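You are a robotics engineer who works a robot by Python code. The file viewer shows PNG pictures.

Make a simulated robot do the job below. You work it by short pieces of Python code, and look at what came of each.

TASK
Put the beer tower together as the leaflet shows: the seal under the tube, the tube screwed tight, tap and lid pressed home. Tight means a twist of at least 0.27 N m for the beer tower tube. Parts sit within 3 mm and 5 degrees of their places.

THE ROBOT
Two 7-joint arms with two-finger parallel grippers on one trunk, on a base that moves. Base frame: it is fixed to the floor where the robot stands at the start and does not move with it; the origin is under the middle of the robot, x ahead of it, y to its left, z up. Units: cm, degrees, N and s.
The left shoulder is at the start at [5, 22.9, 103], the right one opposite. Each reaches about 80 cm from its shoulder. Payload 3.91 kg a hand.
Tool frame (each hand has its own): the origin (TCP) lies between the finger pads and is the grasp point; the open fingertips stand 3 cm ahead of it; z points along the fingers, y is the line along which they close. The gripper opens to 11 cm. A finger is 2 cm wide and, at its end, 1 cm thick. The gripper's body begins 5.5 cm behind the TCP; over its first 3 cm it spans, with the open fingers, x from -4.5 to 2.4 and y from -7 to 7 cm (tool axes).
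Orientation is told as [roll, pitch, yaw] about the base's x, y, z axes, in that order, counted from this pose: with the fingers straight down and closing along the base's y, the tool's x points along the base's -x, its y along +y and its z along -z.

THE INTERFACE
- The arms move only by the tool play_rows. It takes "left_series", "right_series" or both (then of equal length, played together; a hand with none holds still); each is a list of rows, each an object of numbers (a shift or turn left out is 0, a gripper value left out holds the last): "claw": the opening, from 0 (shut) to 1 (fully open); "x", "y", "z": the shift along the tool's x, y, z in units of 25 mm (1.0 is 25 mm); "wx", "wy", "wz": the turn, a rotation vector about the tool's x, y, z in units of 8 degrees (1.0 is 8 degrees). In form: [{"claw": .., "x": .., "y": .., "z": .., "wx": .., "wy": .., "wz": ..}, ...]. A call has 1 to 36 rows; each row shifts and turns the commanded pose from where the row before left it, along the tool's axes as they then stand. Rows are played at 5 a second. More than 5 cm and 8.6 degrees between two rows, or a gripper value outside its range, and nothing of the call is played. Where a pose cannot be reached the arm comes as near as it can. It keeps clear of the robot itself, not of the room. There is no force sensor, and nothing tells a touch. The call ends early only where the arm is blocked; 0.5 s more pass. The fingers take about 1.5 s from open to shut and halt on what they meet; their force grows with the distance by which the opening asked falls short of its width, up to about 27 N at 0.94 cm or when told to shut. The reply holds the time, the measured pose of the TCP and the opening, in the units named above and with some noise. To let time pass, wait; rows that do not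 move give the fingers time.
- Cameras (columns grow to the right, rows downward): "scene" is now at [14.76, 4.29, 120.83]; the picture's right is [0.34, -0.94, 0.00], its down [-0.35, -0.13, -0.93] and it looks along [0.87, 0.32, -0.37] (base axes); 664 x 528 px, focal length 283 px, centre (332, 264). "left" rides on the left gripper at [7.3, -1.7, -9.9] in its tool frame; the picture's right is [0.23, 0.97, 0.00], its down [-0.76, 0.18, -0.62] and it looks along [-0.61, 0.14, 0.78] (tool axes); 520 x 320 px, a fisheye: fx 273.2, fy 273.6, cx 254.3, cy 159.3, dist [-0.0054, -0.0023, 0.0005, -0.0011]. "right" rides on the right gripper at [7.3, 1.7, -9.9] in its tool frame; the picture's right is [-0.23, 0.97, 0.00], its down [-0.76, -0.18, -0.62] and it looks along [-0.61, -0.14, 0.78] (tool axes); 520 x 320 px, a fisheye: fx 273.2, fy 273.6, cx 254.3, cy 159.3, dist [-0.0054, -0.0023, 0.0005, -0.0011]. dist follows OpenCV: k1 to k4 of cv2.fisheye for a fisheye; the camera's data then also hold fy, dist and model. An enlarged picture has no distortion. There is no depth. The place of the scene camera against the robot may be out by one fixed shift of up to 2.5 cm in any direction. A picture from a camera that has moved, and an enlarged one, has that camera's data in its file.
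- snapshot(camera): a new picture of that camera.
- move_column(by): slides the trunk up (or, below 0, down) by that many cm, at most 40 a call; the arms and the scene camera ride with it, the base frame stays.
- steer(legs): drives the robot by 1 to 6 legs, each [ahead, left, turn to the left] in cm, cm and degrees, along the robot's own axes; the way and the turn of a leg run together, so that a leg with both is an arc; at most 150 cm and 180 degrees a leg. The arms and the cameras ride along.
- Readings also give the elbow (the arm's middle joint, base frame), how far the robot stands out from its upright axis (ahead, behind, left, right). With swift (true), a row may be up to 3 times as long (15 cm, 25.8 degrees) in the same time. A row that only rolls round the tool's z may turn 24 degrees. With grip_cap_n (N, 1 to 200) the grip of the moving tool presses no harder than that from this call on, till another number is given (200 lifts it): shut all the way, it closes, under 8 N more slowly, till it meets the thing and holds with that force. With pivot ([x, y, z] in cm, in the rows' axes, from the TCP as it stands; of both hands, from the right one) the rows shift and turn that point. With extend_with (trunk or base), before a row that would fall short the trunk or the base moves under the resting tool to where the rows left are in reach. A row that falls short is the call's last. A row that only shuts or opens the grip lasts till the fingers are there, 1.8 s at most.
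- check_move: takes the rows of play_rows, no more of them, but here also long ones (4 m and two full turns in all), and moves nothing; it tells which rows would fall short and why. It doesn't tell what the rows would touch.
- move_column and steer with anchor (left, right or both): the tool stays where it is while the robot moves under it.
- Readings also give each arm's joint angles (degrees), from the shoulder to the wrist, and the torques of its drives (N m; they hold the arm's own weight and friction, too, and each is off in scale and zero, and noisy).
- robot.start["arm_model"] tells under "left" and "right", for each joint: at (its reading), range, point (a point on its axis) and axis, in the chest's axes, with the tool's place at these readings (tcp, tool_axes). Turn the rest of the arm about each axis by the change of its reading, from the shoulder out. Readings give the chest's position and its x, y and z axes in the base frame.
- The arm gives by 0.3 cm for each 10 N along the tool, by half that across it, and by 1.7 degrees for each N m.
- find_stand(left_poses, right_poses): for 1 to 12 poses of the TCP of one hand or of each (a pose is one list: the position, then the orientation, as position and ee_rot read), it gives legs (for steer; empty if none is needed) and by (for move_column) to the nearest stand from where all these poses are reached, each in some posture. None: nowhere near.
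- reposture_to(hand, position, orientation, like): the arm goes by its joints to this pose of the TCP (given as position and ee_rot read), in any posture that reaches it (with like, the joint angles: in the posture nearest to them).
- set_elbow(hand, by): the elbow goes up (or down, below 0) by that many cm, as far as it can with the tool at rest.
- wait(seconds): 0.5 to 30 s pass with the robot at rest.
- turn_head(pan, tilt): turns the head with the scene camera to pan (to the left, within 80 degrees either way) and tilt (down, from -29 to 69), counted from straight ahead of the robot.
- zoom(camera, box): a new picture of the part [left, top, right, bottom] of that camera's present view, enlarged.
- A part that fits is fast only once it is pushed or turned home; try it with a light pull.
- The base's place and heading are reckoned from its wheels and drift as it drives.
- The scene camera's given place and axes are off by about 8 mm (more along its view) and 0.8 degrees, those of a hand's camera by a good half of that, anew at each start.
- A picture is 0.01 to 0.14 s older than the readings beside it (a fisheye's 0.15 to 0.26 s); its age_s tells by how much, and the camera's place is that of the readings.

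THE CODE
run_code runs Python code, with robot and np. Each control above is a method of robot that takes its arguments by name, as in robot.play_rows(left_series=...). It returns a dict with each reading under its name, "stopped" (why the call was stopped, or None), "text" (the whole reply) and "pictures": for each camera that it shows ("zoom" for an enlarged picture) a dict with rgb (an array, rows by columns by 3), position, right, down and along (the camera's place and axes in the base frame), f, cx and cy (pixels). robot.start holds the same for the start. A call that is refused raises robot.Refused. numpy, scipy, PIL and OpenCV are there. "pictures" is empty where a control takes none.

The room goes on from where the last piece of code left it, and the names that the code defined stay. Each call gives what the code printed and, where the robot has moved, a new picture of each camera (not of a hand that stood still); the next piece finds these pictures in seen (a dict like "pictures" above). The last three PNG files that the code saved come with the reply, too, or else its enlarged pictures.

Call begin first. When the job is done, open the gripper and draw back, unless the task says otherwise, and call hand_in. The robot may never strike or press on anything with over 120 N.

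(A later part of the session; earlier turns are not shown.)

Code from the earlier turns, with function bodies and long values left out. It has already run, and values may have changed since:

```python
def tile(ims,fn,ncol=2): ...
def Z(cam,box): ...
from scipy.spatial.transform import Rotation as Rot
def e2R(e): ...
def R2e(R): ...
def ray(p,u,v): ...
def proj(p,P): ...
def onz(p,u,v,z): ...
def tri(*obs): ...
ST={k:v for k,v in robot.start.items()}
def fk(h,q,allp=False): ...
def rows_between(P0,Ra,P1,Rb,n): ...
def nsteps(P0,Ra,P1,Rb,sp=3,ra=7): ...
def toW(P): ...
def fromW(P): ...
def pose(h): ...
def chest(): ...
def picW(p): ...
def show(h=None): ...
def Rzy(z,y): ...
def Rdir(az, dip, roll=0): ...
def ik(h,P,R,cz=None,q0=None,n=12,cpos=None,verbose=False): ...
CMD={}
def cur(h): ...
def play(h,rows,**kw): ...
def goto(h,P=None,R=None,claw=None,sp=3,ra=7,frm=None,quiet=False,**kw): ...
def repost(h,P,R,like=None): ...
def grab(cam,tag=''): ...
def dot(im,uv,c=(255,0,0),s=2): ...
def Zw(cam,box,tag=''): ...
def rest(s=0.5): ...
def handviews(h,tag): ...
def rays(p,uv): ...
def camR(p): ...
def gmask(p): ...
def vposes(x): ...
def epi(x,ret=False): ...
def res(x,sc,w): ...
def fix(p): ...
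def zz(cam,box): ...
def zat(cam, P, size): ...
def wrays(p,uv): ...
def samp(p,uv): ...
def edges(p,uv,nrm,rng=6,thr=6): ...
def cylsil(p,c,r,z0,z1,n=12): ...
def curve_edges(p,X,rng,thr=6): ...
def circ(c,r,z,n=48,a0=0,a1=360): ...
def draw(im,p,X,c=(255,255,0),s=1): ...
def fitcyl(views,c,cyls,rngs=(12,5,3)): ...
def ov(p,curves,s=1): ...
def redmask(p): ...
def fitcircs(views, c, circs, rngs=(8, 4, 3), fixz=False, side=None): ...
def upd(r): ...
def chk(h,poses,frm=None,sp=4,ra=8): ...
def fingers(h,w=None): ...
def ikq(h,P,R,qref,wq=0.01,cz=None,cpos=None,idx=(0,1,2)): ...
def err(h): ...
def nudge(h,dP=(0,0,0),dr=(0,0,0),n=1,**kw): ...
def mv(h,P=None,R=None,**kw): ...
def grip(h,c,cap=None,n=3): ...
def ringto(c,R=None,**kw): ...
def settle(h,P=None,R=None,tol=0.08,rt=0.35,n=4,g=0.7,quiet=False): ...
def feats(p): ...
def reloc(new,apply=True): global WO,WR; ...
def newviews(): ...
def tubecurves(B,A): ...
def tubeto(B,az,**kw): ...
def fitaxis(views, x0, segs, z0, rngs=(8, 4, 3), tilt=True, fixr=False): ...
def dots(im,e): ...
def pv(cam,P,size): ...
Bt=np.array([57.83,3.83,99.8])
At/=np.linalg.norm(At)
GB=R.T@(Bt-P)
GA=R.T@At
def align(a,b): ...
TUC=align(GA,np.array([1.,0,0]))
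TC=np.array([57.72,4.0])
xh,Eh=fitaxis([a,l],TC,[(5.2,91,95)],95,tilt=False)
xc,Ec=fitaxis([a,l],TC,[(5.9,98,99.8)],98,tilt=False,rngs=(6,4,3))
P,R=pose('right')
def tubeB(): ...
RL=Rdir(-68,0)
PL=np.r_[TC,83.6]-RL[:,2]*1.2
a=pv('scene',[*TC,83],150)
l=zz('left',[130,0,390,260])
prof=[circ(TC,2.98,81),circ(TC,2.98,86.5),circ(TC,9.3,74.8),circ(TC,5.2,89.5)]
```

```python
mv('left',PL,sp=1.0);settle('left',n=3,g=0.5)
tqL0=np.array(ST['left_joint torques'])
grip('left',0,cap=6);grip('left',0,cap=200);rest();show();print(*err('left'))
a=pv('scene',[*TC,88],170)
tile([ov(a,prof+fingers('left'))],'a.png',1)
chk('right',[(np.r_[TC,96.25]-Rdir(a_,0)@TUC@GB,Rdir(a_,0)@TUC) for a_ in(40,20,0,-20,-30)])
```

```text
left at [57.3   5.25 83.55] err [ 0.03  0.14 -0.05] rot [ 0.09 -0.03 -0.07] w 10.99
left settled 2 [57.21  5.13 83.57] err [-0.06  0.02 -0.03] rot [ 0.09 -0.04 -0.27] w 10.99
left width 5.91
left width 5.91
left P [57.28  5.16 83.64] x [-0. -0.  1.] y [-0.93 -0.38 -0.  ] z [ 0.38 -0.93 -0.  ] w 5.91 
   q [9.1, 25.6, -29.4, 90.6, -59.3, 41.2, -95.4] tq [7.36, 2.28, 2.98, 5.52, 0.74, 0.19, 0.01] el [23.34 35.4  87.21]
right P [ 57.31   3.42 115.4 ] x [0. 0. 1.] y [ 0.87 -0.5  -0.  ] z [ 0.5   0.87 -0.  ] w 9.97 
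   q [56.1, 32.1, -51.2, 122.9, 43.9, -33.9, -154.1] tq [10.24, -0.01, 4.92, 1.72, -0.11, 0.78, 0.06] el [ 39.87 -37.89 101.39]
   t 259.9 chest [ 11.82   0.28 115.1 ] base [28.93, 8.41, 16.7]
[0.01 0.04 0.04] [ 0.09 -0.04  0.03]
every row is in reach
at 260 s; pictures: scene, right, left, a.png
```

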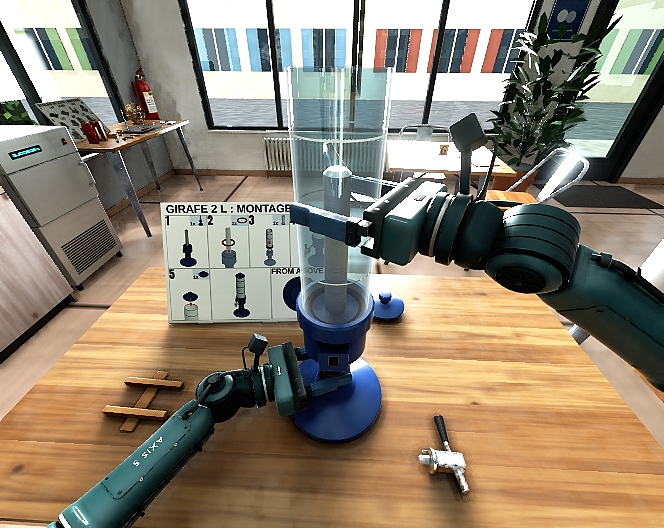

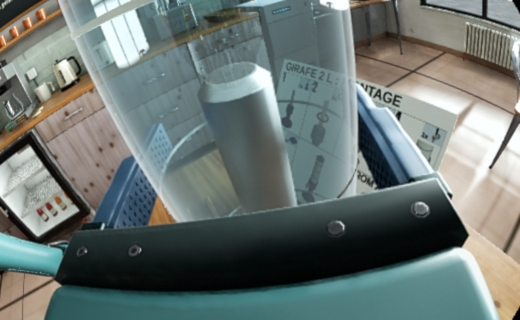

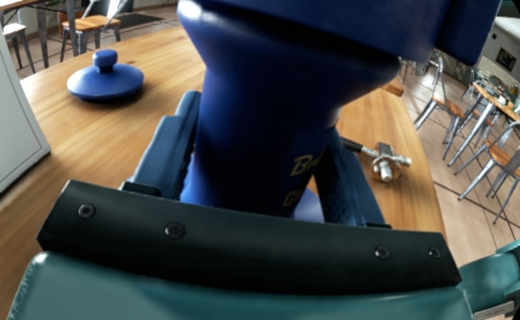

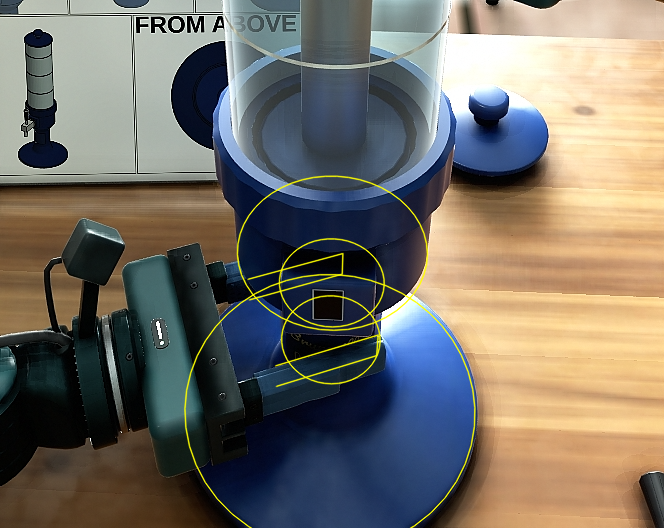

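```python
def arc(a0,a1,z0,z1,step=2.5):
    n=max(1,int(np.ceil(abs(a1-a0)/step)));rows=[];P0,Ra=CMD['right']
    for i in range(1,n+1):
        R=Rdir(a0+(a1-a0)*i/n,0)@TUC;P=np.r_[TC,z0+(z1-z0)*i/n]-R@GB
        rows+=rows_between(P0,Ra,P,R,1);P0,Ra=P,R
    r=play('right',rows);CMD['right']=(P0,Ra);return r
zb=96.25;az=60
for k in range(5):
    r=arc(az,az-15,zb,zb-0.012);az-=15;zb-=0.012;rest()
    B,A_=tubeB();print(az,B,'err',*err('right'),'q',ST['right_joint angles'],'tq',ST['right_joint torques'],'| L',*err('left'))
    if r['extra'] or r['stopped']: break
a=pv('scene',[*TC,95],140);tile([a['rgb']],'a.png',1)
```

```text
45 [57.7   4.   96.34] err [-0.11  0.07  0.1 ] [-0.22 -0.26  0.13] q [49.3, 22.3, -47.8, 128.8, 17.7, -53.5, -142.0] tq [11.3, -0.44, 6.21, 2.49, -0.89, 1.0, 0.1] | L [0.01 0.04 0.04] [ 0.   -0.   -0.17]
30 [57.62  4.05 96.32] err [-0.13  0.12  0.1 ] [-0.25 -0.1   0.33] q [47.6, 12.8, -51.3, 130.2, -3.1, -70.8, -136.6] tq [10.81, -1.8, 5.27, 3.11, -1.19, 0.65, 0.14] | L [0.01 0.04 0.04] [ 0.04 -0.2   0.03]
15 [57.68  3.93 96.4 ] err [-0.06  0.01  0.19] [-0.26 -0.04  0.13] q [48.4, 3.8, -57.1, 126.9, -21.4, -86.2, -133.7] tq [11.6, -2.95, 5.63, 3.45, -1.75, 0.77, 0.13] | L [0.01 0.04 0.04] [-0.02 -0.1  -0.17]
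0 [57.61  4.02 96.39] err [-0.12  0.13  0.18] [-0.33 -0.04  0.03] q [49.9, -4.5, -61.6, 119.5, -36.6, -98.7, -132.5] tq [11.91, -4.28, 5.45, 3.45, -1.84, 0.79, 0.16] | L [0.02 0.04 0.03] [-0.   -0.   -0.17]
-15 [57.6   3.98 96.42] err [-0.09  0.05  0.23] [-0.24  0.08  0.33] q [51.2, -12.2, -63.4, 109.1, -49.3, -108.0, -132.2] tq [11.79, -5.55, 4.72, 4.19, -1.89, 0.65, 0.15] | L [0.02 0.04 0.04] [-0.07 -0.19 -0.07]
at 270 s; pictures: scene, right, left, a.png
```

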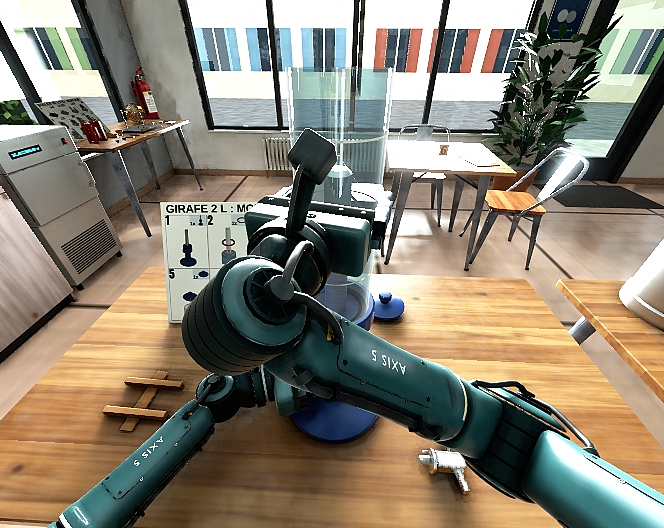

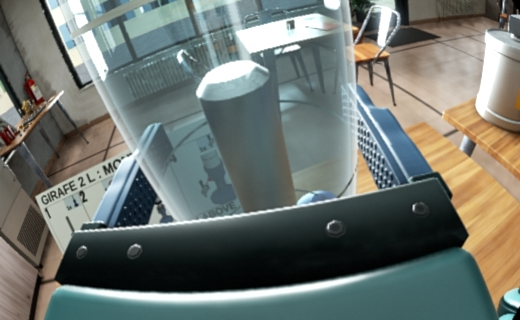

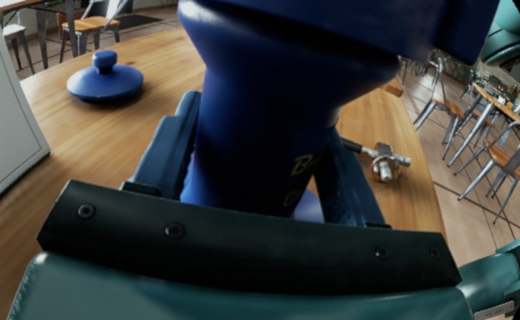

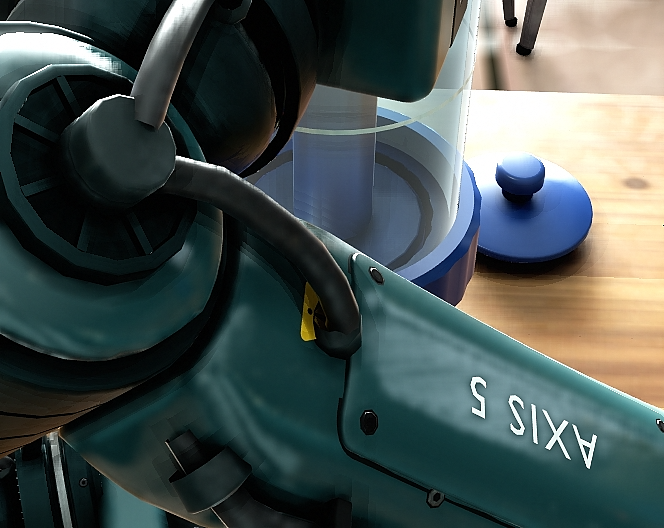

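```python
mv('right',CMD['right'][0]+[0,0,0.15],quiet=True);zb+=0.15
grip('right',1);rest();print(*err('right'))
r=arc(az,45,zb,zb,step=3);rest();print(*err('right'))
P0,R0_=CMD['right'];mv('right',P0-R0_[:,2]*12,sp=1.2);rest(1)
upd(robot.turn_head(pan=3,tilt=25));rest()
def tubeheights():
    a=pv('scene',[*TC,99],90);b=pv('scene',[*TC,127],130)
    return a,b
a,b=tubeheights();r1=pv('right',[*TC,104],220)
cu=tubecurves(np.r_[TC,96.4],np.array([0,0,1.]))+[circ(TC,5.2,95.5)]
tile([ov(a,cu),ov(b,cu),ov(r1,cu)],'a.png',2);show()
```

```text
right width 11.01
[-0.02  0.02  0.16] [-0.15  0.14  0.33]
[-0.12  0.03  0.23] [ 0.05 -0.03  0.23]
NOTE: right hand out of reach, approached as far as the arm can: row 8 (row 8: joint 4 at its end (1 is at the shoulder); short by 0.9 cm and 0.0 degrees)
right at [ 51.57  -2.16 115.5 ] err [2.85 2.77 0.14] rot [0.1  0.05 0.23] w 11.01
left P [57.29  5.15 83.64] x [0. 0. 1.] y [-0.93 -0.37  0.  ] z [ 0.37 -0.93 -0.  ] w 5.91 
   q [9.1, 25.5, -29.4, 90.4, -59.2, 41.4, -95.6] tq [7.37, 2.29, 3.0, 5.72, 0.71, 0.09, -0.01] el [23.28 35.63 87.39]
right P [ 51.58  -2.15 115.5 ] x [ 0.01 -0.01  1.  ] y [ 0.71 -0.71 -0.01] z [ 0.71  0.71 -0.  ] w 11.01 
   q [42.2, 32.6, -40.2, 143.9, 22.4, -56.8, -141.1] tq [8.61, 1.0, 3.74, 1.58, -0.47, 0.7, -0.09] el [ 35.9  -38.55  96.35]
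   t 281.2 chest [ 11.71   0.18 115.1 ] base [28.93, 8.41, 16.7]
at 281 s; pictures: scene, right, left, a.png
```

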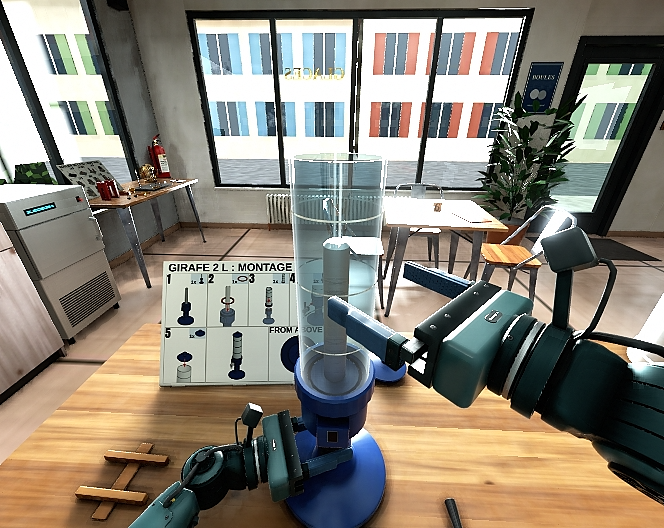

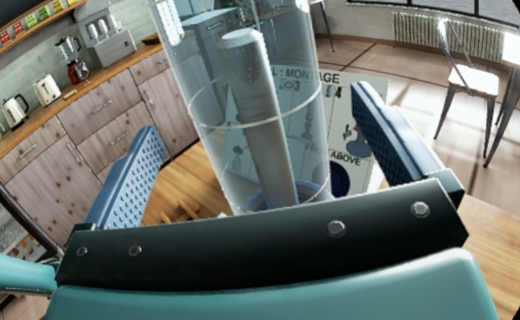

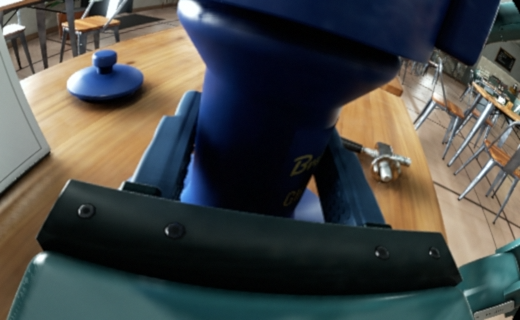

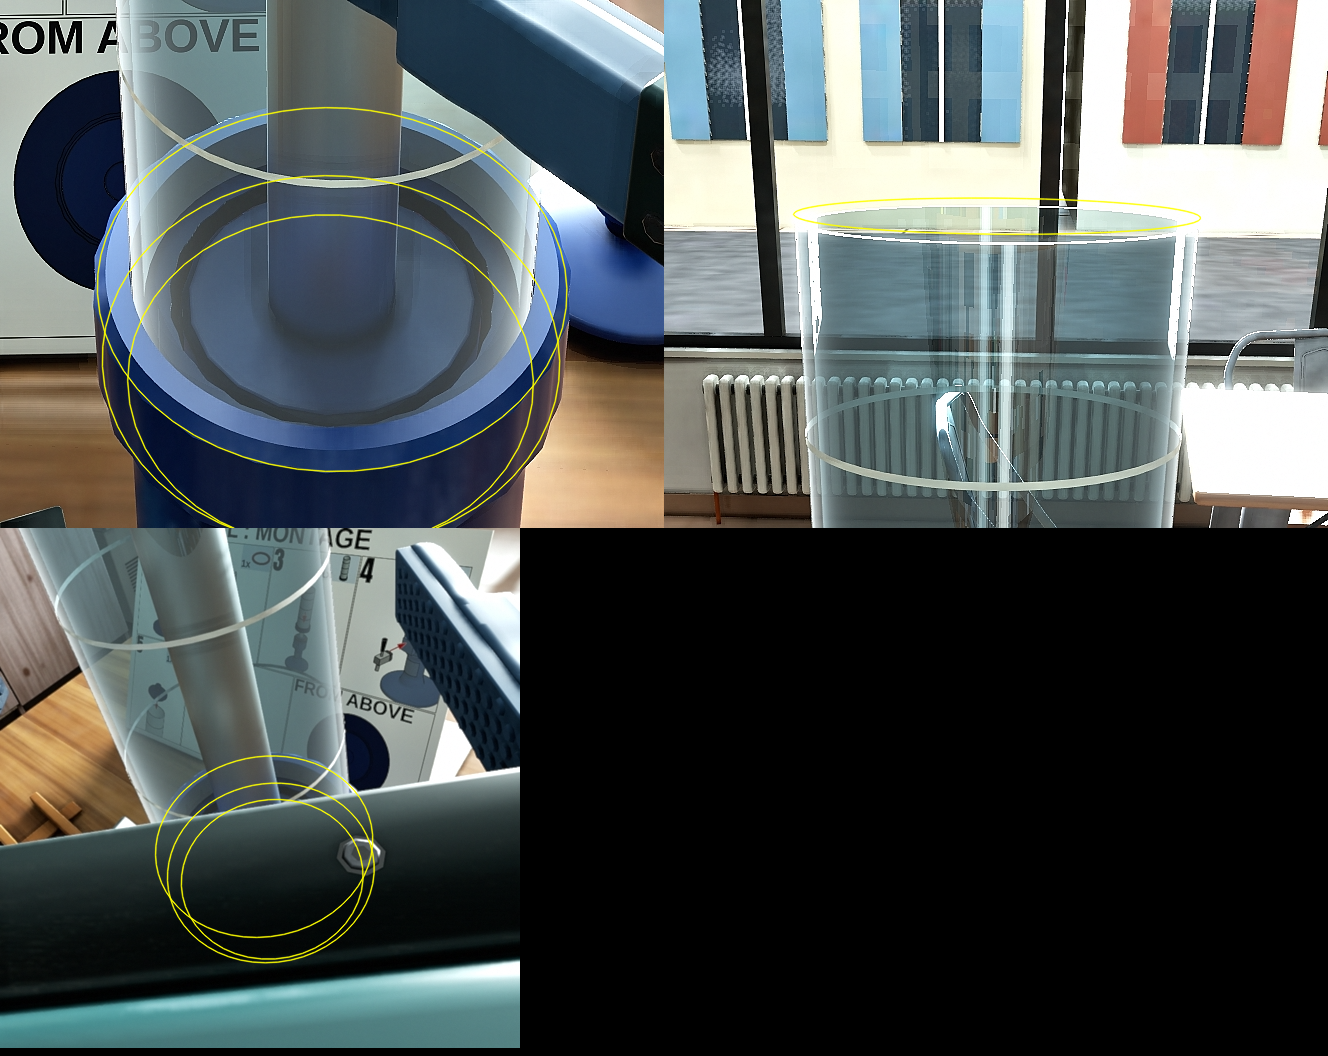

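```python
CMD['right']=pose('right')
mv('right',[56,-14,117],Rdir(45,0),sp=1.2)
mv('right',[62,-26,122],Rdir(20,10),sp=2,ra=4)
grip('left',1);
mv('left',PL-RL[:,2]*3+[0,0,0.3],sp=1)
for cz in(122,125,128):
    print(cz)
    for zt in(126,135): ikq('right',[*TC,zt],Rdir(0,90),[110,20,-90,70,100,-100,-115],cpos=[11.8,0.2,cz],wq=.001)
    ikq('left',PL,RL,[10,25,-30,70,-60,40,-95],cpos=[11.8,0.2,cz],wq=.001)
r=upd(robot.move_column(by=11,anchor='left'));rest(1);show();CMD['right']=pose('right');print(*err('left'))
```

```text
right at [ 55.98 -13.92 117.03] err [-0.02  0.08  0.03] rot [-0.2  -0.04  0.23] w 11.01
right at [ 62.15 -26.05 122.04] err [ 0.15 -0.05  0.04] rot [-0.03 -0.12 -0.17] w 11.01
left width 11.0
left at [56.16  8.01 83.9 ] err [0.01 0.11 0.  ] rot [ 0.04 -0.09 -0.17] w 11.0
122
  ik err 0.00 [ 117.    1.  -86.   63.  113. -105. -114.] elbow [ 44. -21. 136.]
  ik err 0.00 [ 127.   -7.  -88.   41.  118. -115. -125.] elbow [ 41. -17. 140.]
  ik err 0.00 [  10.   21.  -32.   75.  -50.   46. -112.] elbow [24. 33. 94.]
125
  ik err 0.00 [ 115.    2.  -88.   68.  112. -102. -112.] elbow [ 45. -22. 138.]
  ik err 0.00 [ 123.   -4.  -85.   50.  115. -112. -120.] elbow [ 42. -19. 142.]
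  ik err 0.00 [  11.   19.  -32.   67.  -47.   50. -118.] elbow [25. 32. 96.]
128
  ik err 0.00 [ 112.    4.  -89.   71.  110.  -99. -111.] elbow [ 45. -23. 140.]
  ik err 0.00 [ 120.   -1.  -86.   57.  114. -109. -117.] elbow [ 43. -20. 144.]
  ik err 0.00 [  13.   16.  -33.   57.  -44.   54. -125.] elbow [26. 31. 99.]
left P [56.03  7.88 83.86] x [-0. -0.  1.] y [-0.93 -0.37 -0.  ] z [ 0.37 -0.93  0.  ] w 11.0 
   q [7.4, 18.6, -24.4, 67.7, -52.8, 55.8, -116.5] tq [7.08, 2.41, 2.14, 5.19, 0.79, 0.5, 0.0] el [22.46 31.93 96.82]
right P [ 62.   -25.99 133.09] x [0.16 0.06 0.99] y [ 0.34 -0.94  0.  ] z [ 0.93  0.34 -0.17] w 11.01 
   q [53.3, 66.9, -23.9, 126.1, 55.6, -53.4, -145.4] tq [8.43, 4.61, 5.31, -0.34, -0.41, 0.74, -0.11] el [ 27.8  -50.82 119.97]
   t 291.9 chest [ 11.78   0.16 125.88] base [28.93, 8.41, 16.7]
[-0.11 -0.02 -0.04] [ 0.02 -0.1  -0.17]
at 292 s; pictures: scene, right, left
```

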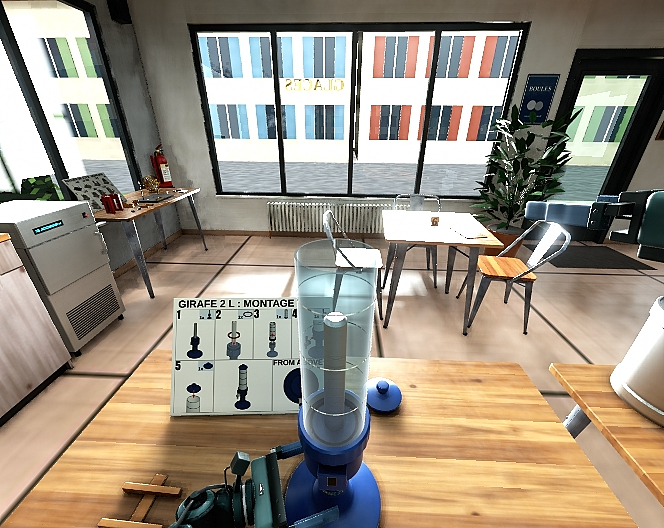

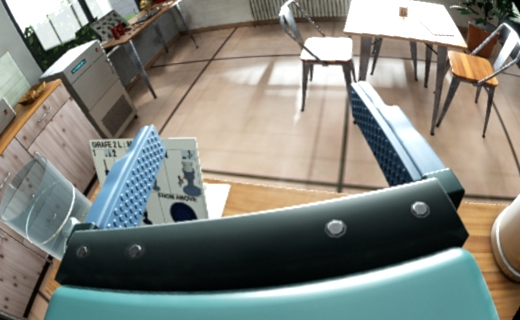

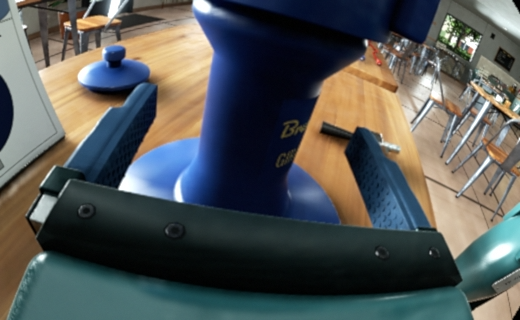

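```python
mv('left',PL,sp=0.8);settle('left',n=3,g=0.5)
chk('right',[([58,-24,133],Rdir(20,50)),([56,-20,133],Rdir(20,90)),([*TC,133],Rdir(40,90)),([*TC,126],Rdir(40,90))])
r=mv('right',[58,-24,133],Rdir(20,50),sp=2,ra=4);show('right')
r=mv('right',[56,-22,133],Rdir(20,90),sp=2,ra=4);show('right')
```

```text
left at [57.25  5.12 83.79] err [-0.02  0.01  0.19] rot [ 0.02 -0.2  -0.27] w 11.0
left settled 2 [57.24  5.16 83.54] err [-0.03  0.04 -0.06] rot [ 0.04 -0.2  -0.27] w 11.0
every row is in reach
right at [ 58.07 -24.08 133.  ] err [ 0.07 -0.08  0.  ] rot [ 0.25  0.2  -0.02] w 11.01
right P [ 58.07 -24.08 133.  ] x [0.72 0.26 0.64] y [ 0.34 -0.94 -0.01] z [ 0.6   0.22 -0.77] w 11.01 
   q [85.2, 52.5, -38.8, 112.5, 81.1, -102.6, -147.9] tq [9.74, 0.1, 4.51, -1.18, -0.38, 0.58, -0.12] el [ 36.51 -46.73 126.17]
   t 299.4 chest [ 11.85   0.22 126.19] base [28.93, 8.41, 16.7]
right at [ 56.02 -22.06 133.1 ] err [ 0.02 -0.06  0.1 ] rot [0.09 0.35 0.03] w 11.01
right P [ 56.02 -22.06 133.1 ] x [ 0.94  0.34 -0.01] y [ 0.34 -0.94 -0.  ] z [-0.01  0.   -1.  ] w 11.01 
   q [119.9, 40.8, -84.8, 85.9, 113.0, -115.6, -148.9] tq [11.28, -1.84, 5.33, -1.53, -0.01, 0.02, -0.09] el [ 37.9  -41.43 138.39]
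   t 302.2 chest [ 11.72   0.14 125.98] base [28.93, 8.41, 16.7]
at 302 s; pictures: scene, right, left
```

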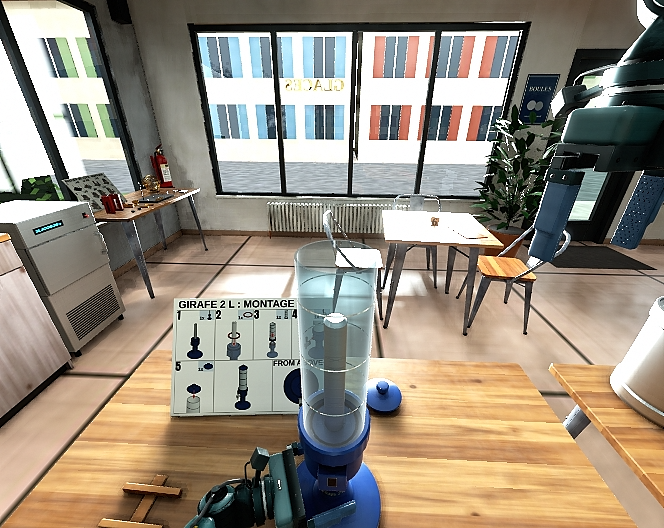

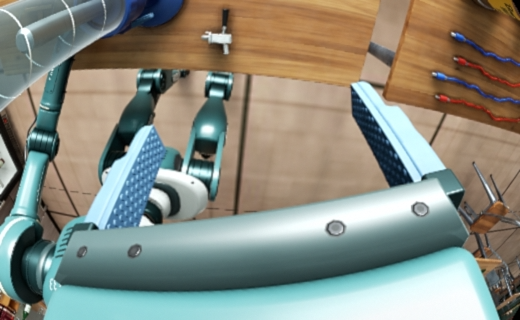

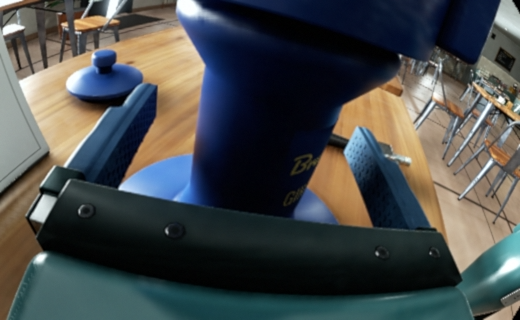

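```python
upd(robot.set_elbow(hand='right',by=6));show('right')
def roll(h,deg,step=6,dz=0):
    n=max(1,int(np.ceil(abs(deg)/step)));r=play(h,[dict(wz=deg/n/8,z=dz/n/2.5)]*n)
    P,R=CMD[h];CMD[h]=(P+R[:,2]*dz,R@Rot.from_euler('z',deg,degrees=True).as_matrix());return r
def t7(h='right',n=3):
    v=[]
    for i in range(n): rest();v.append(ST[h+'_joint torques'][6])
    return np.mean(v)
for d in(20,20,-20,-20):
    roll('right',d);a=ST['right_joint torques'][6];print(d,a,t7(),err('right')[1])
grip('left',0,cap=6);grip('left',0,cap=200)
r=mv('right',[*TC,133.5],Rdir(40,90),sp=1.5,ra=3);settle('right',n=2);show()
b=pv('right',[*TC,126],260);a=pv('scene',[*TC,127],150)
cu=[circ(TC,5,128)]
tile([ov(a,cu+fingers('right')),ov(b,cu+fingers('right'))],'a.png',2)
```

```text
right P [ 55.99 -22.05 133.1 ] x [ 0.94  0.34 -0.01] y [ 0.34 -0.94 -0.  ] z [-0.01  0.   -1.  ] w 11.01 
   q [137.2, 39.1, -110.9, 86.2, 125.1, -103.3, -155.9] tq [10.33, -3.07, 4.88, -2.71, 0.04, 0.07, -0.1] el [ 34.41 -40.59 144.2 ]
   t 303.3 chest [ 11.87   0.25 126.05] base [28.93, 8.41, 16.7]
20 -0.11 -0.09666666666666666 [ 0.2   0.4  -0.07]
20 -0.07 -0.10333333333333335 [-0.12  0.26  0.03]
-20 -0.06 -0.08333333333333333 [-0.2   0.2  -0.37]
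-20 -0.11 -0.08 [0.18 0.38 0.03]
left width 5.88
left width 5.91
right at [ 57.73   3.94 133.72] err [ 0.01 -0.06  0.22] rot [-0.12  0.29 -0.27] w 11.01
right settled 2 [ 57.66   4.26 133.46] err [-0.06  0.26 -0.04] rot [-0.03 -0.28 -0.17] w 11.01
left P [57.27  5.18 83.52] x [-0. -0.  1.] y [-0.93 -0.37 -0.  ] z [ 0.37 -0.93  0.  ] w 5.91 
   q [10.4, 14.9, -26.2, 63.7, -53.8, 54.3, -117.6] tq [7.54, 1.06, 1.92, 5.37, 0.75, 0.5, 0.0] el [24.14 30.04 96.63]
right P [ 57.66   4.26 133.46] x [0.77 0.64 0.  ] y [ 0.64 -0.77  0.  ] z [ 0. -0. -1.] w 11.01 
   q [129.1, -2.1, -101.2, 56.2, 129.1, -101.8, -161.7] tq [12.52, 3.67, 3.63, -3.32, 0.05, 0.02, -0.09] el [ 40.48 -19.78 145.28]
   t 326.8 chest [ 11.76   0.22 125.94] base [28.93, 8.41, 16.7]
at 327 s; pictures: scene, right, left, a.png
```

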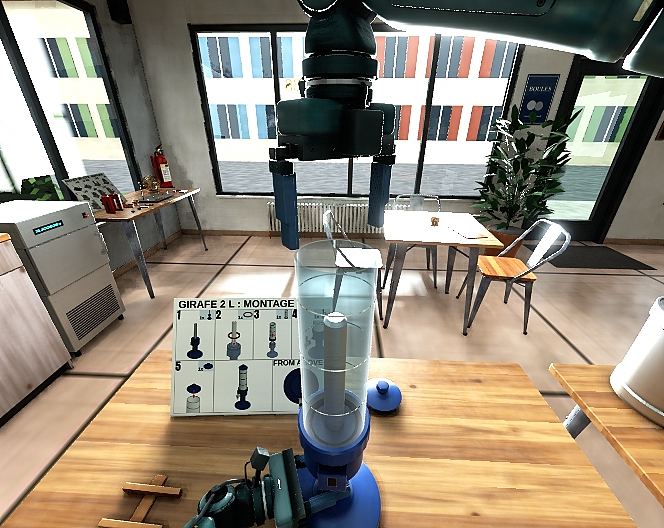

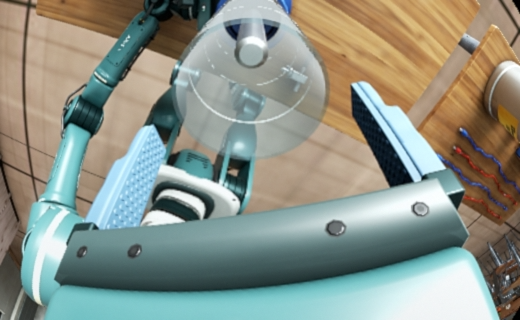

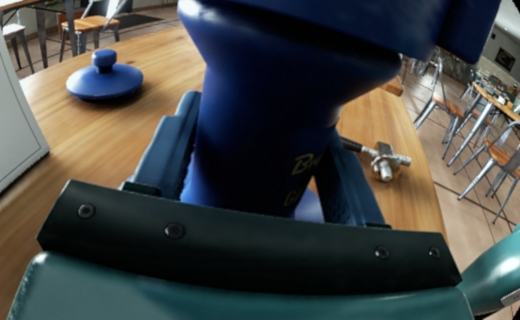

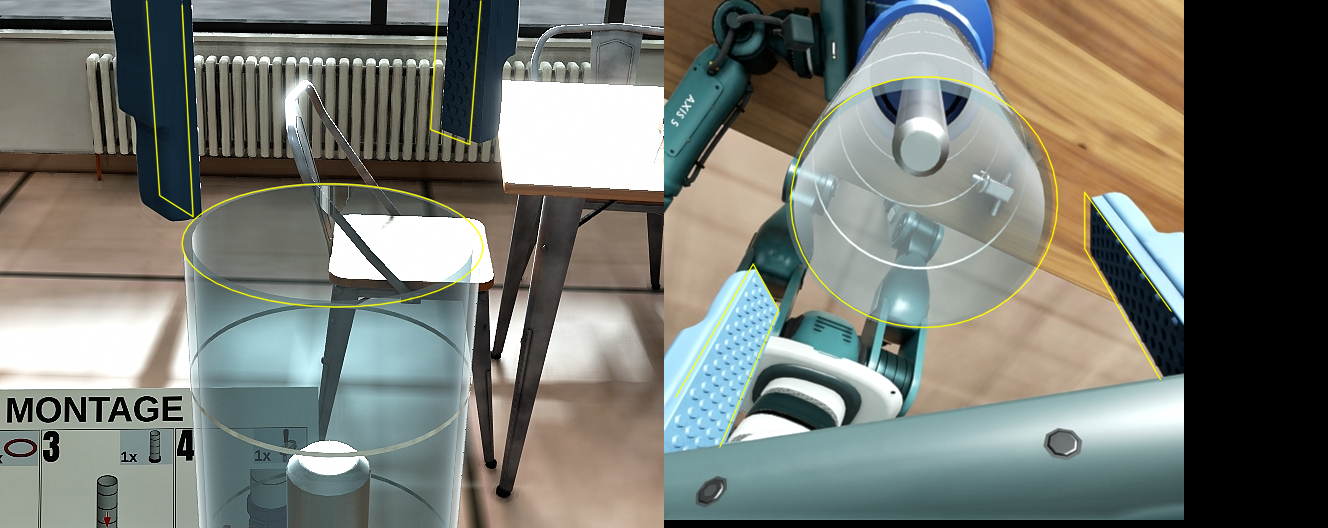

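```python
rest(1);print(*err('right'))
mv('right',[*TC,131.3],sp=0.7);rest(1);print(*err('right'))
e,_=err('right')
if np.linalg.norm(e[:2])>0.2: settle('right',g=0.4,n=3)
mv('right',[*TC,126.5],sp=0.6);settle('right',g=0.4,n=3,tol=0.1)
grip('right',0,cap=6);grip('right',0,cap=200);rest();show();print(*err('right'),*err('left'))
def collar():
    return pv('scene',[*TC,97],90)
c0=collar();tile([c0['rgb']],'a.png',1)
```

```text
[-0.06  0.26 -0.04] [-0.03 -0.28 -0.17]
right at [ 57.8    3.91 131.23] err [ 0.08 -0.09 -0.07] rot [-0.03 -0.28 -0.27] w 11.01
[ 0.07 -0.05 -0.06] [-0.03 -0.28 -0.17]
right at [ 57.81   4.06 126.55] err [0.09 0.06 0.05] rot [-0.09 -0.21 -0.17] w 11.01
right settled 3 [ 57.79   3.98 126.58] err [ 0.07 -0.02  0.08] rot [-0.03 -0.28 -0.17] w 11.01
right width 9.97
right width 9.91
left P [57.28  5.18 83.52] x [-0.  0.  1.] y [-0.93 -0.37 -0.  ] z [ 0.37 -0.93  0.  ] w 5.91 
   q [10.5, 14.7, -26.2, 63.3, -53.7, 54.5, -117.9] tq [7.4, 0.88, 2.11, 5.12, 0.89, 0.76, -0.1] el [24.22 30.16 96.71]
right P [ 57.73   4.1  126.72] x [0.77 0.64 0.  ] y [ 0.64 -0.77  0.  ] z [ 0. -0. -1.] w 9.91 
   q [124.6, 1.5, -104.1, 68.3, 126.5, -92.0, -157.2] tq [13.06, 4.49, 3.45, -4.02, -0.61, -0.11, -0.12] el [ 42.67 -21.98 143.25]
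   t 339.8 chest [ 11.76   0.18 125.99] base [28.93, 8.41, 16.7]
[0.01 0.1  0.22] [-0.02 -0.28 -0.07] [ 0.01  0.06 -0.08] [-0.01 -0.1  -0.27]
at 340 s; pictures: scene, right, left, a.png
```

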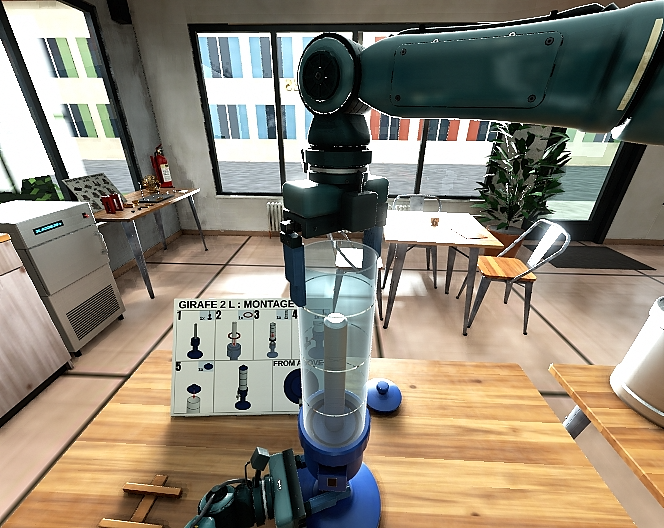

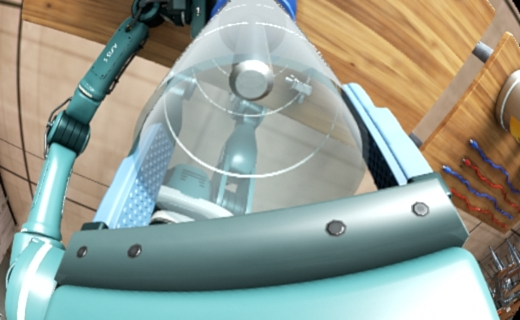

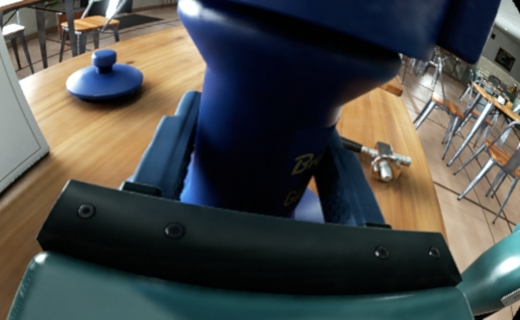

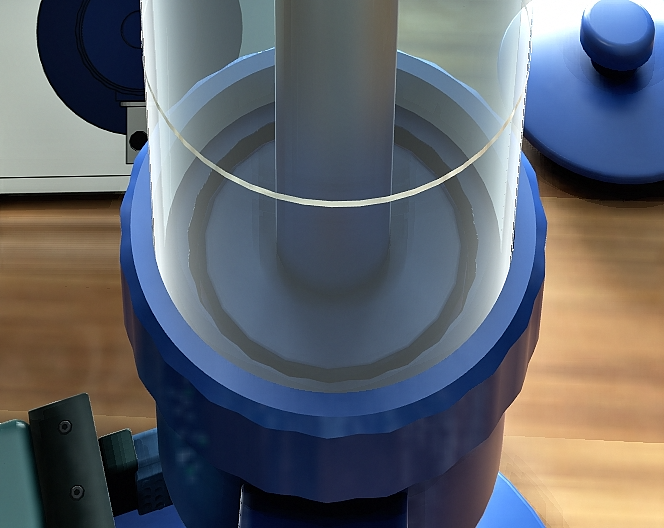

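```python
turned=0
def step(d):
    global turned
    r=roll('right',d,step=4,dz=d*0.3/360);turned+=d;rest()
    tq=ST['right_joint torques'];e,a=err('right');eL,aL=err('left')
    print(turned,'z %.2f'%pose('right')[0][2],'e',e,'a',a,'q7',ST['right_joint angles'][6],'t567',tq[4:],'w',ST['right_grip_width'],'| L',eL,aL[2].round(2),ST['left_joint torques'][4:])
    return tq[6]+0.09,r
for k in range(15):
    t,r=step(12)
    if abs(t)>0.22 or r['extra'] or r['stopped'] or np.linalg.norm(err('right')[0][:2])>0.5: break
c1_=collar();tile([c0['rgb'],c1_['rgb']],'a.png',2)
```

```text
12 z 126.70 e [0.02 0.11 0.21] a [ 0.01 -0.22 -0.07] q7 -146.3 t567 [-0.54, -0.01, -0.04] w 9.91 | L [ 0.01  0.06 -0.08] -0.27 [0.83, 0.71, -0.02]
24 z 126.69 e [0.02 0.11 0.21] a [ 0.03 -0.1   0.03] q7 -135.2 t567 [-0.59, -0.04, -0.03] w 9.91 | L [ 0.01  0.06 -0.07] -0.27 [0.77, 0.55, 0.03]
36 z 126.68 e [0.01 0.12 0.21] a [-0.09 -0.11 -0.07] q7 -123.4 t567 [-0.37, -0.32, -0.05] w 9.91 | L [ 0.01  0.06 -0.08] -0.37 [0.8, 0.47, -0.04]
48 z 126.45 e [-0.09  0.14 -0.01] a [-0.11 -0.09  0.13] q7 -112.8 t567 [-0.41, -0.39, -0.04] w 9.91 | L [ 0.01  0.06 -0.07] -0.27 [0.77, 0.4, -0.02]
60 z 126.45 e [-0.06  0.11  0.  ] a [-0.13 -0.06  0.13] q7 -101.8 t567 [-0.64, -0.34, -0.04] w 9.91 | L [ 0.02  0.05 -0.07] -0.27 [0.77, 0.51, 0.0]
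72 z 126.44 e [-0.06  0.09  0.  ] a [-0.14 -0.03  0.13] q7 -91.2 t567 [-0.55, -0.4, -0.04] w 9.91 | L [ 0.02  0.05 -0.06] -0.27 [0.68, 0.41, 0.01]
84 z 126.42 e [-0.06  0.16 -0.01] a [-0.14 -0.   -0.17] q7 -78.6 t567 [-0.64, -0.13, -0.04] w 9.91 | L [ 0.01  0.06 -0.07] -0.37 [0.75, 0.6, -0.01]
96 z 126.40 e [-0.06  0.16 -0.02] a [-0.22 -0.03  0.13] q7 -66.0 t567 [-0.58, -0.16, -0.03] w 9.91 | L [ 0.01  0.06 -0.07] -0.17 [0.75, 0.54, 0.03]
108 z 126.46 e [0.05 0.12 0.05] a [-0.13  0.05  0.33] q7 -54.8 t567 [-0.58, -0.42, -0.04] w 9.91 | L [ 0.02  0.05 -0.06] -0.27 [0.7, 0.43, -0.01]
120 z 126.44 e [0.04 0.15 0.04] a [-0.12  0.08  0.03] q7 -42.0 t567 [-0.85, -0.22, -0.04] w 9.91 | L [ 0.02  0.05 -0.07] -0.27 [0.72, 0.49, -0.01]
132 z 126.42 e [0.03 0.17 0.03] a [-0.1   0.1  -0.07] q7 -30.6 t567 [-0.74, -0.24, -0.03] w 9.91 | L [ 0.02  0.06 -0.07] -0.47 [0.7, 0.36, 0.03]
144 z 126.41 e [0.04 0.18 0.03] a [-0.15  0.24  0.23] q7 -18.9 t567 [-0.64, -0.33, -0.04] w 9.91 | L [ 0.02  0.06 -0.07] -0.27 [0.7, 0.3, 0.02]
156 z 126.29 e [-0.03  0.23 -0.08] a [-0.    0.22  0.03] q7 -6.4 t567 [-0.77, -0.38, -0.03] w 9.91 | L [ 0.02  0.05 -0.07] -0.27 [0.7, 0.33, 0.04]
168 z 126.27 e [-0.04  0.25 -0.09] a [-0.02  0.14 -0.17] q7 5.2 t567 [-0.43, -0.42, -0.04] w 9.91 | L [ 0.02  0.06 -0.07] -0.47 [0.68, 0.29, 0.0]
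180 z 126.26 e [-0.02  0.23 -0.09] a [ 0.01  0.14 -0.07] q7 17.5 t567 [-0.62, -0.35, -0.03] w 9.91 | L [ 0.02  0.05 -0.07] -0.47 [0.72, 0.32, 0.01]
at 361 s; pictures: scene, right, left, a.png
```

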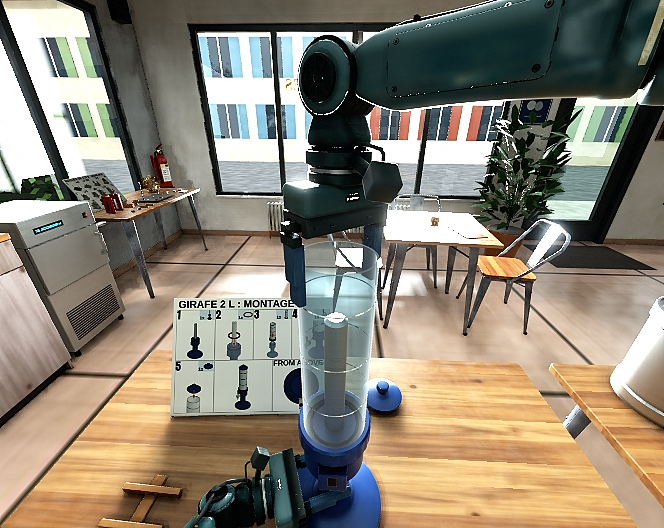

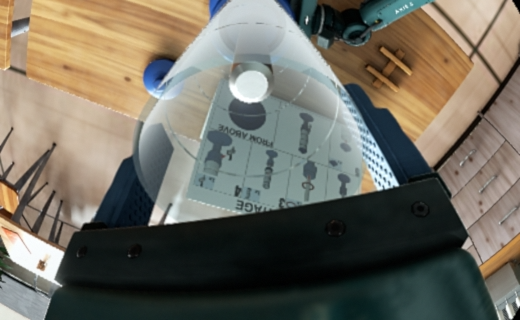

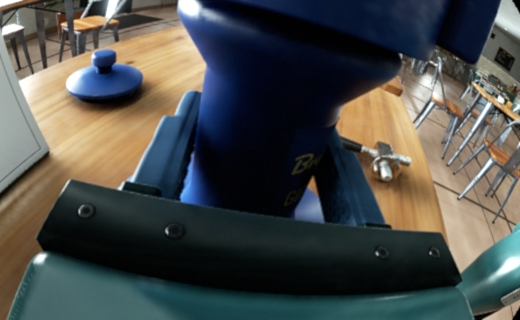

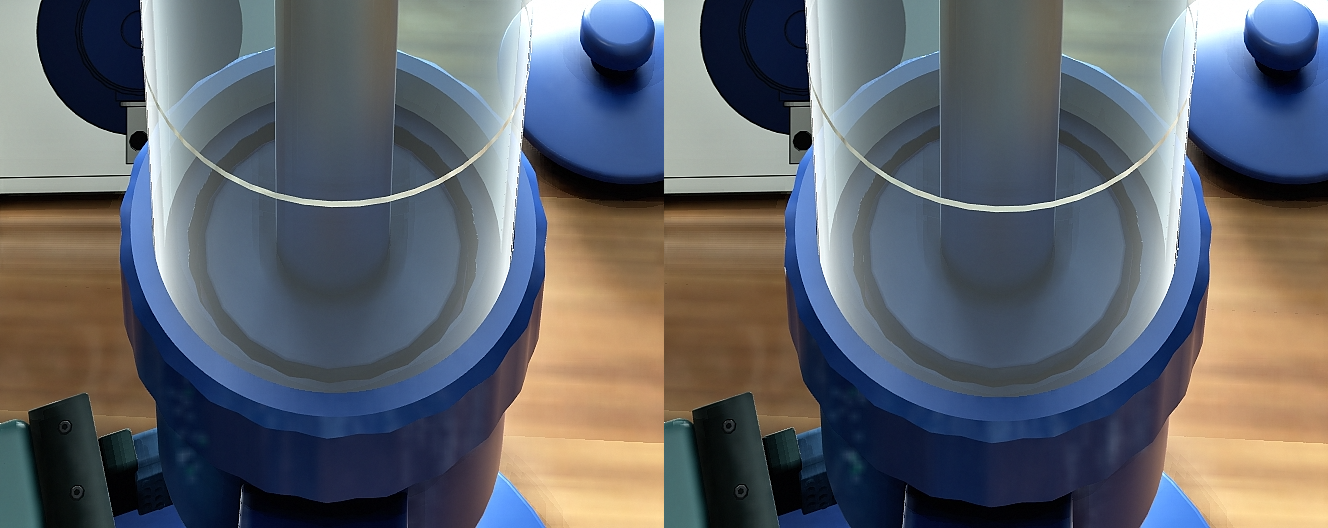

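```python
for k in range(18):
    if ST['right_joint angles'][6]>155: break
    t,r=step(8)
    if abs(t)>0.22 or r['extra'] or r['stopped'] or np.linalg.norm(err('right')[0][:2])>0.5: break
c2_=collar();tile([c1_['rgb'],c2_['rgb']],'a.png',2)
```

```text
188 z 126.34 e [ 0.08  0.06 -0.  ] a [0.12 0.19 0.03] q7 25.0 t567 [-0.57, -0.5, -0.03] w 9.91 | L [ 0.02  0.04 -0.06] -0.27 [0.63, 0.16, 0.03]
196 z 126.29 e [ 0.02  0.1  -0.05] a [0.14 0.17 0.13] q7 33.6 t567 [-0.74, -0.35, -0.04] w 9.91 | L [ 0.03  0.05 -0.06] -0.37 [0.7, 0.33, -0.01]
204 z 126.27 e [ 0.01  0.15 -0.06] a [-0.03  0.1   0.03] q7 41.2 t567 [-0.62, -0.2, -0.06] w 9.91 | L [ 0.03  0.06 -0.08] -0.27 [0.69, 0.36, 0.0]
212 z 126.26 e [ 0.01  0.14 -0.06] a [ 0.07  0.21 -0.07] q7 49.1 t567 [-0.43, -0.37, -0.04] w 9.91 | L [ 0.03  0.05 -0.07] -0.37 [0.69, 0.27, 0.0]
220 z 126.25 e [ 0.01  0.14 -0.07] a [ 0.1   0.1  -0.27] q7 56.5 t567 [-0.67, -0.11, -0.04] w 9.91 | L [ 0.03  0.05 -0.08] -0.37 [0.72, 0.41, 0.03]
228 z 126.25 e [ 0.    0.14 -0.06] a [ 0.21  0.07 -0.17] q7 65.9 t567 [-0.38, -0.38, -0.05] w 9.91 | L [ 0.03  0.05 -0.07] -0.47 [0.71, 0.25, 0.0]
236 z 126.24 e [ 0.01  0.13 -0.06] a [ 0.03  0.1  -0.27] q7 73.4 t567 [-0.38, -0.29, -0.03] w 9.91 | L [ 0.03  0.05 -0.08] -0.37 [0.7, 0.31, 0.02]
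244 z 126.23 e [ 0.03  0.11 -0.07] a [ 0.13  0.05 -0.17] q7 81.8 t567 [-0.44, -0.26, -0.05] w 9.91 | L [ 0.03  0.05 -0.07] -0.47 [0.68, 0.39, -0.01]
252 z 126.30 e [0.04 0.02 0.01] a [0.11 0.17 0.03] q7 89.0 t567 [-0.52, -0.32, -0.05] w 9.91 | L [ 0.04  0.04 -0.07] -0.37 [0.61, 0.29, 0.03]
260 z 126.24 e [-0.02  0.   -0.04] a [ 0.21  0.09 -0.17] q7 97.4 t567 [-0.51, -0.05, -0.04] w 9.91 | L [ 0.03  0.05 -0.07] -0.27 [0.63, 0.42, -0.01]
268 z 126.23 e [-0.03 -0.01 -0.05] a [ 0.07  0.07 -0.07] q7 104.9 t567 [-0.44, -0.33, -0.04] w 9.91 | L [ 0.02  0.04 -0.07] -0.27 [0.65, 0.37, -0.02]
276 z 126.22 e [ 0.01 -0.02 -0.05] a [ 0.3   0.08 -0.17] q7 113.6 t567 [-0.49, -0.12, -0.03] w 9.91 | L [ 0.04  0.04 -0.06] -0.37 [0.58, 0.34, -0.01]
284 z 126.21 e [-0.04 -0.03 -0.05] a [ 0.22 -0.    0.03] q7 121.2 t567 [-0.43, -0.3, -0.05] w 9.91 | L [ 0.03  0.03 -0.07] -0.37 [0.6, 0.28, 0.0]
292 z 126.20 e [-0.04 -0.03 -0.06] a [ 0.22 -0.03  0.03] q7 129.2 t567 [-0.44, -0.23, -0.04] w 9.91 | L [ 0.03  0.03 -0.07] -0.17 [0.6, 0.26, -0.02]
300 z 126.19 e [-0.05  0.   -0.06] a [ 0.12 -0.08  0.13] q7 136.7 t567 [-0.35, -0.12, -0.03] w 9.91 | L [ 0.03  0.05 -0.07] -0.37 [0.61, 0.3, 0.03]
308 z 126.19 e [ 0.03  0.19 -0.05] a [ 0.2  -0.09  0.03] q7 144.2 t567 [-0.42, -0.36, -0.03] w 9.91 | L [ 0.03  0.03 -0.06] -0.37 [0.57, 0.2, 0.0]
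316 z 126.18 e [ 0.02  0.18 -0.06] a [ 0.3  -0.03  0.03] q7 151.7 t567 [-0.42, -0.32, -0.04] w 9.91 | L [ 0.03  0.03 -0.06] -0.37 [0.57, 0.22, 0.0]
324 z 126.17 e [ 0.01  0.21 -0.06] a [ 0.1  -0.02  0.13] q7 158.3 t567 [-0.44, -0.3, -0.02] w 9.91 | L [ 0.03  0.03 -0.07] -0.37 [0.58, 0.23, -0.01]
at 384 s; pictures: scene, right, left, a.png
```

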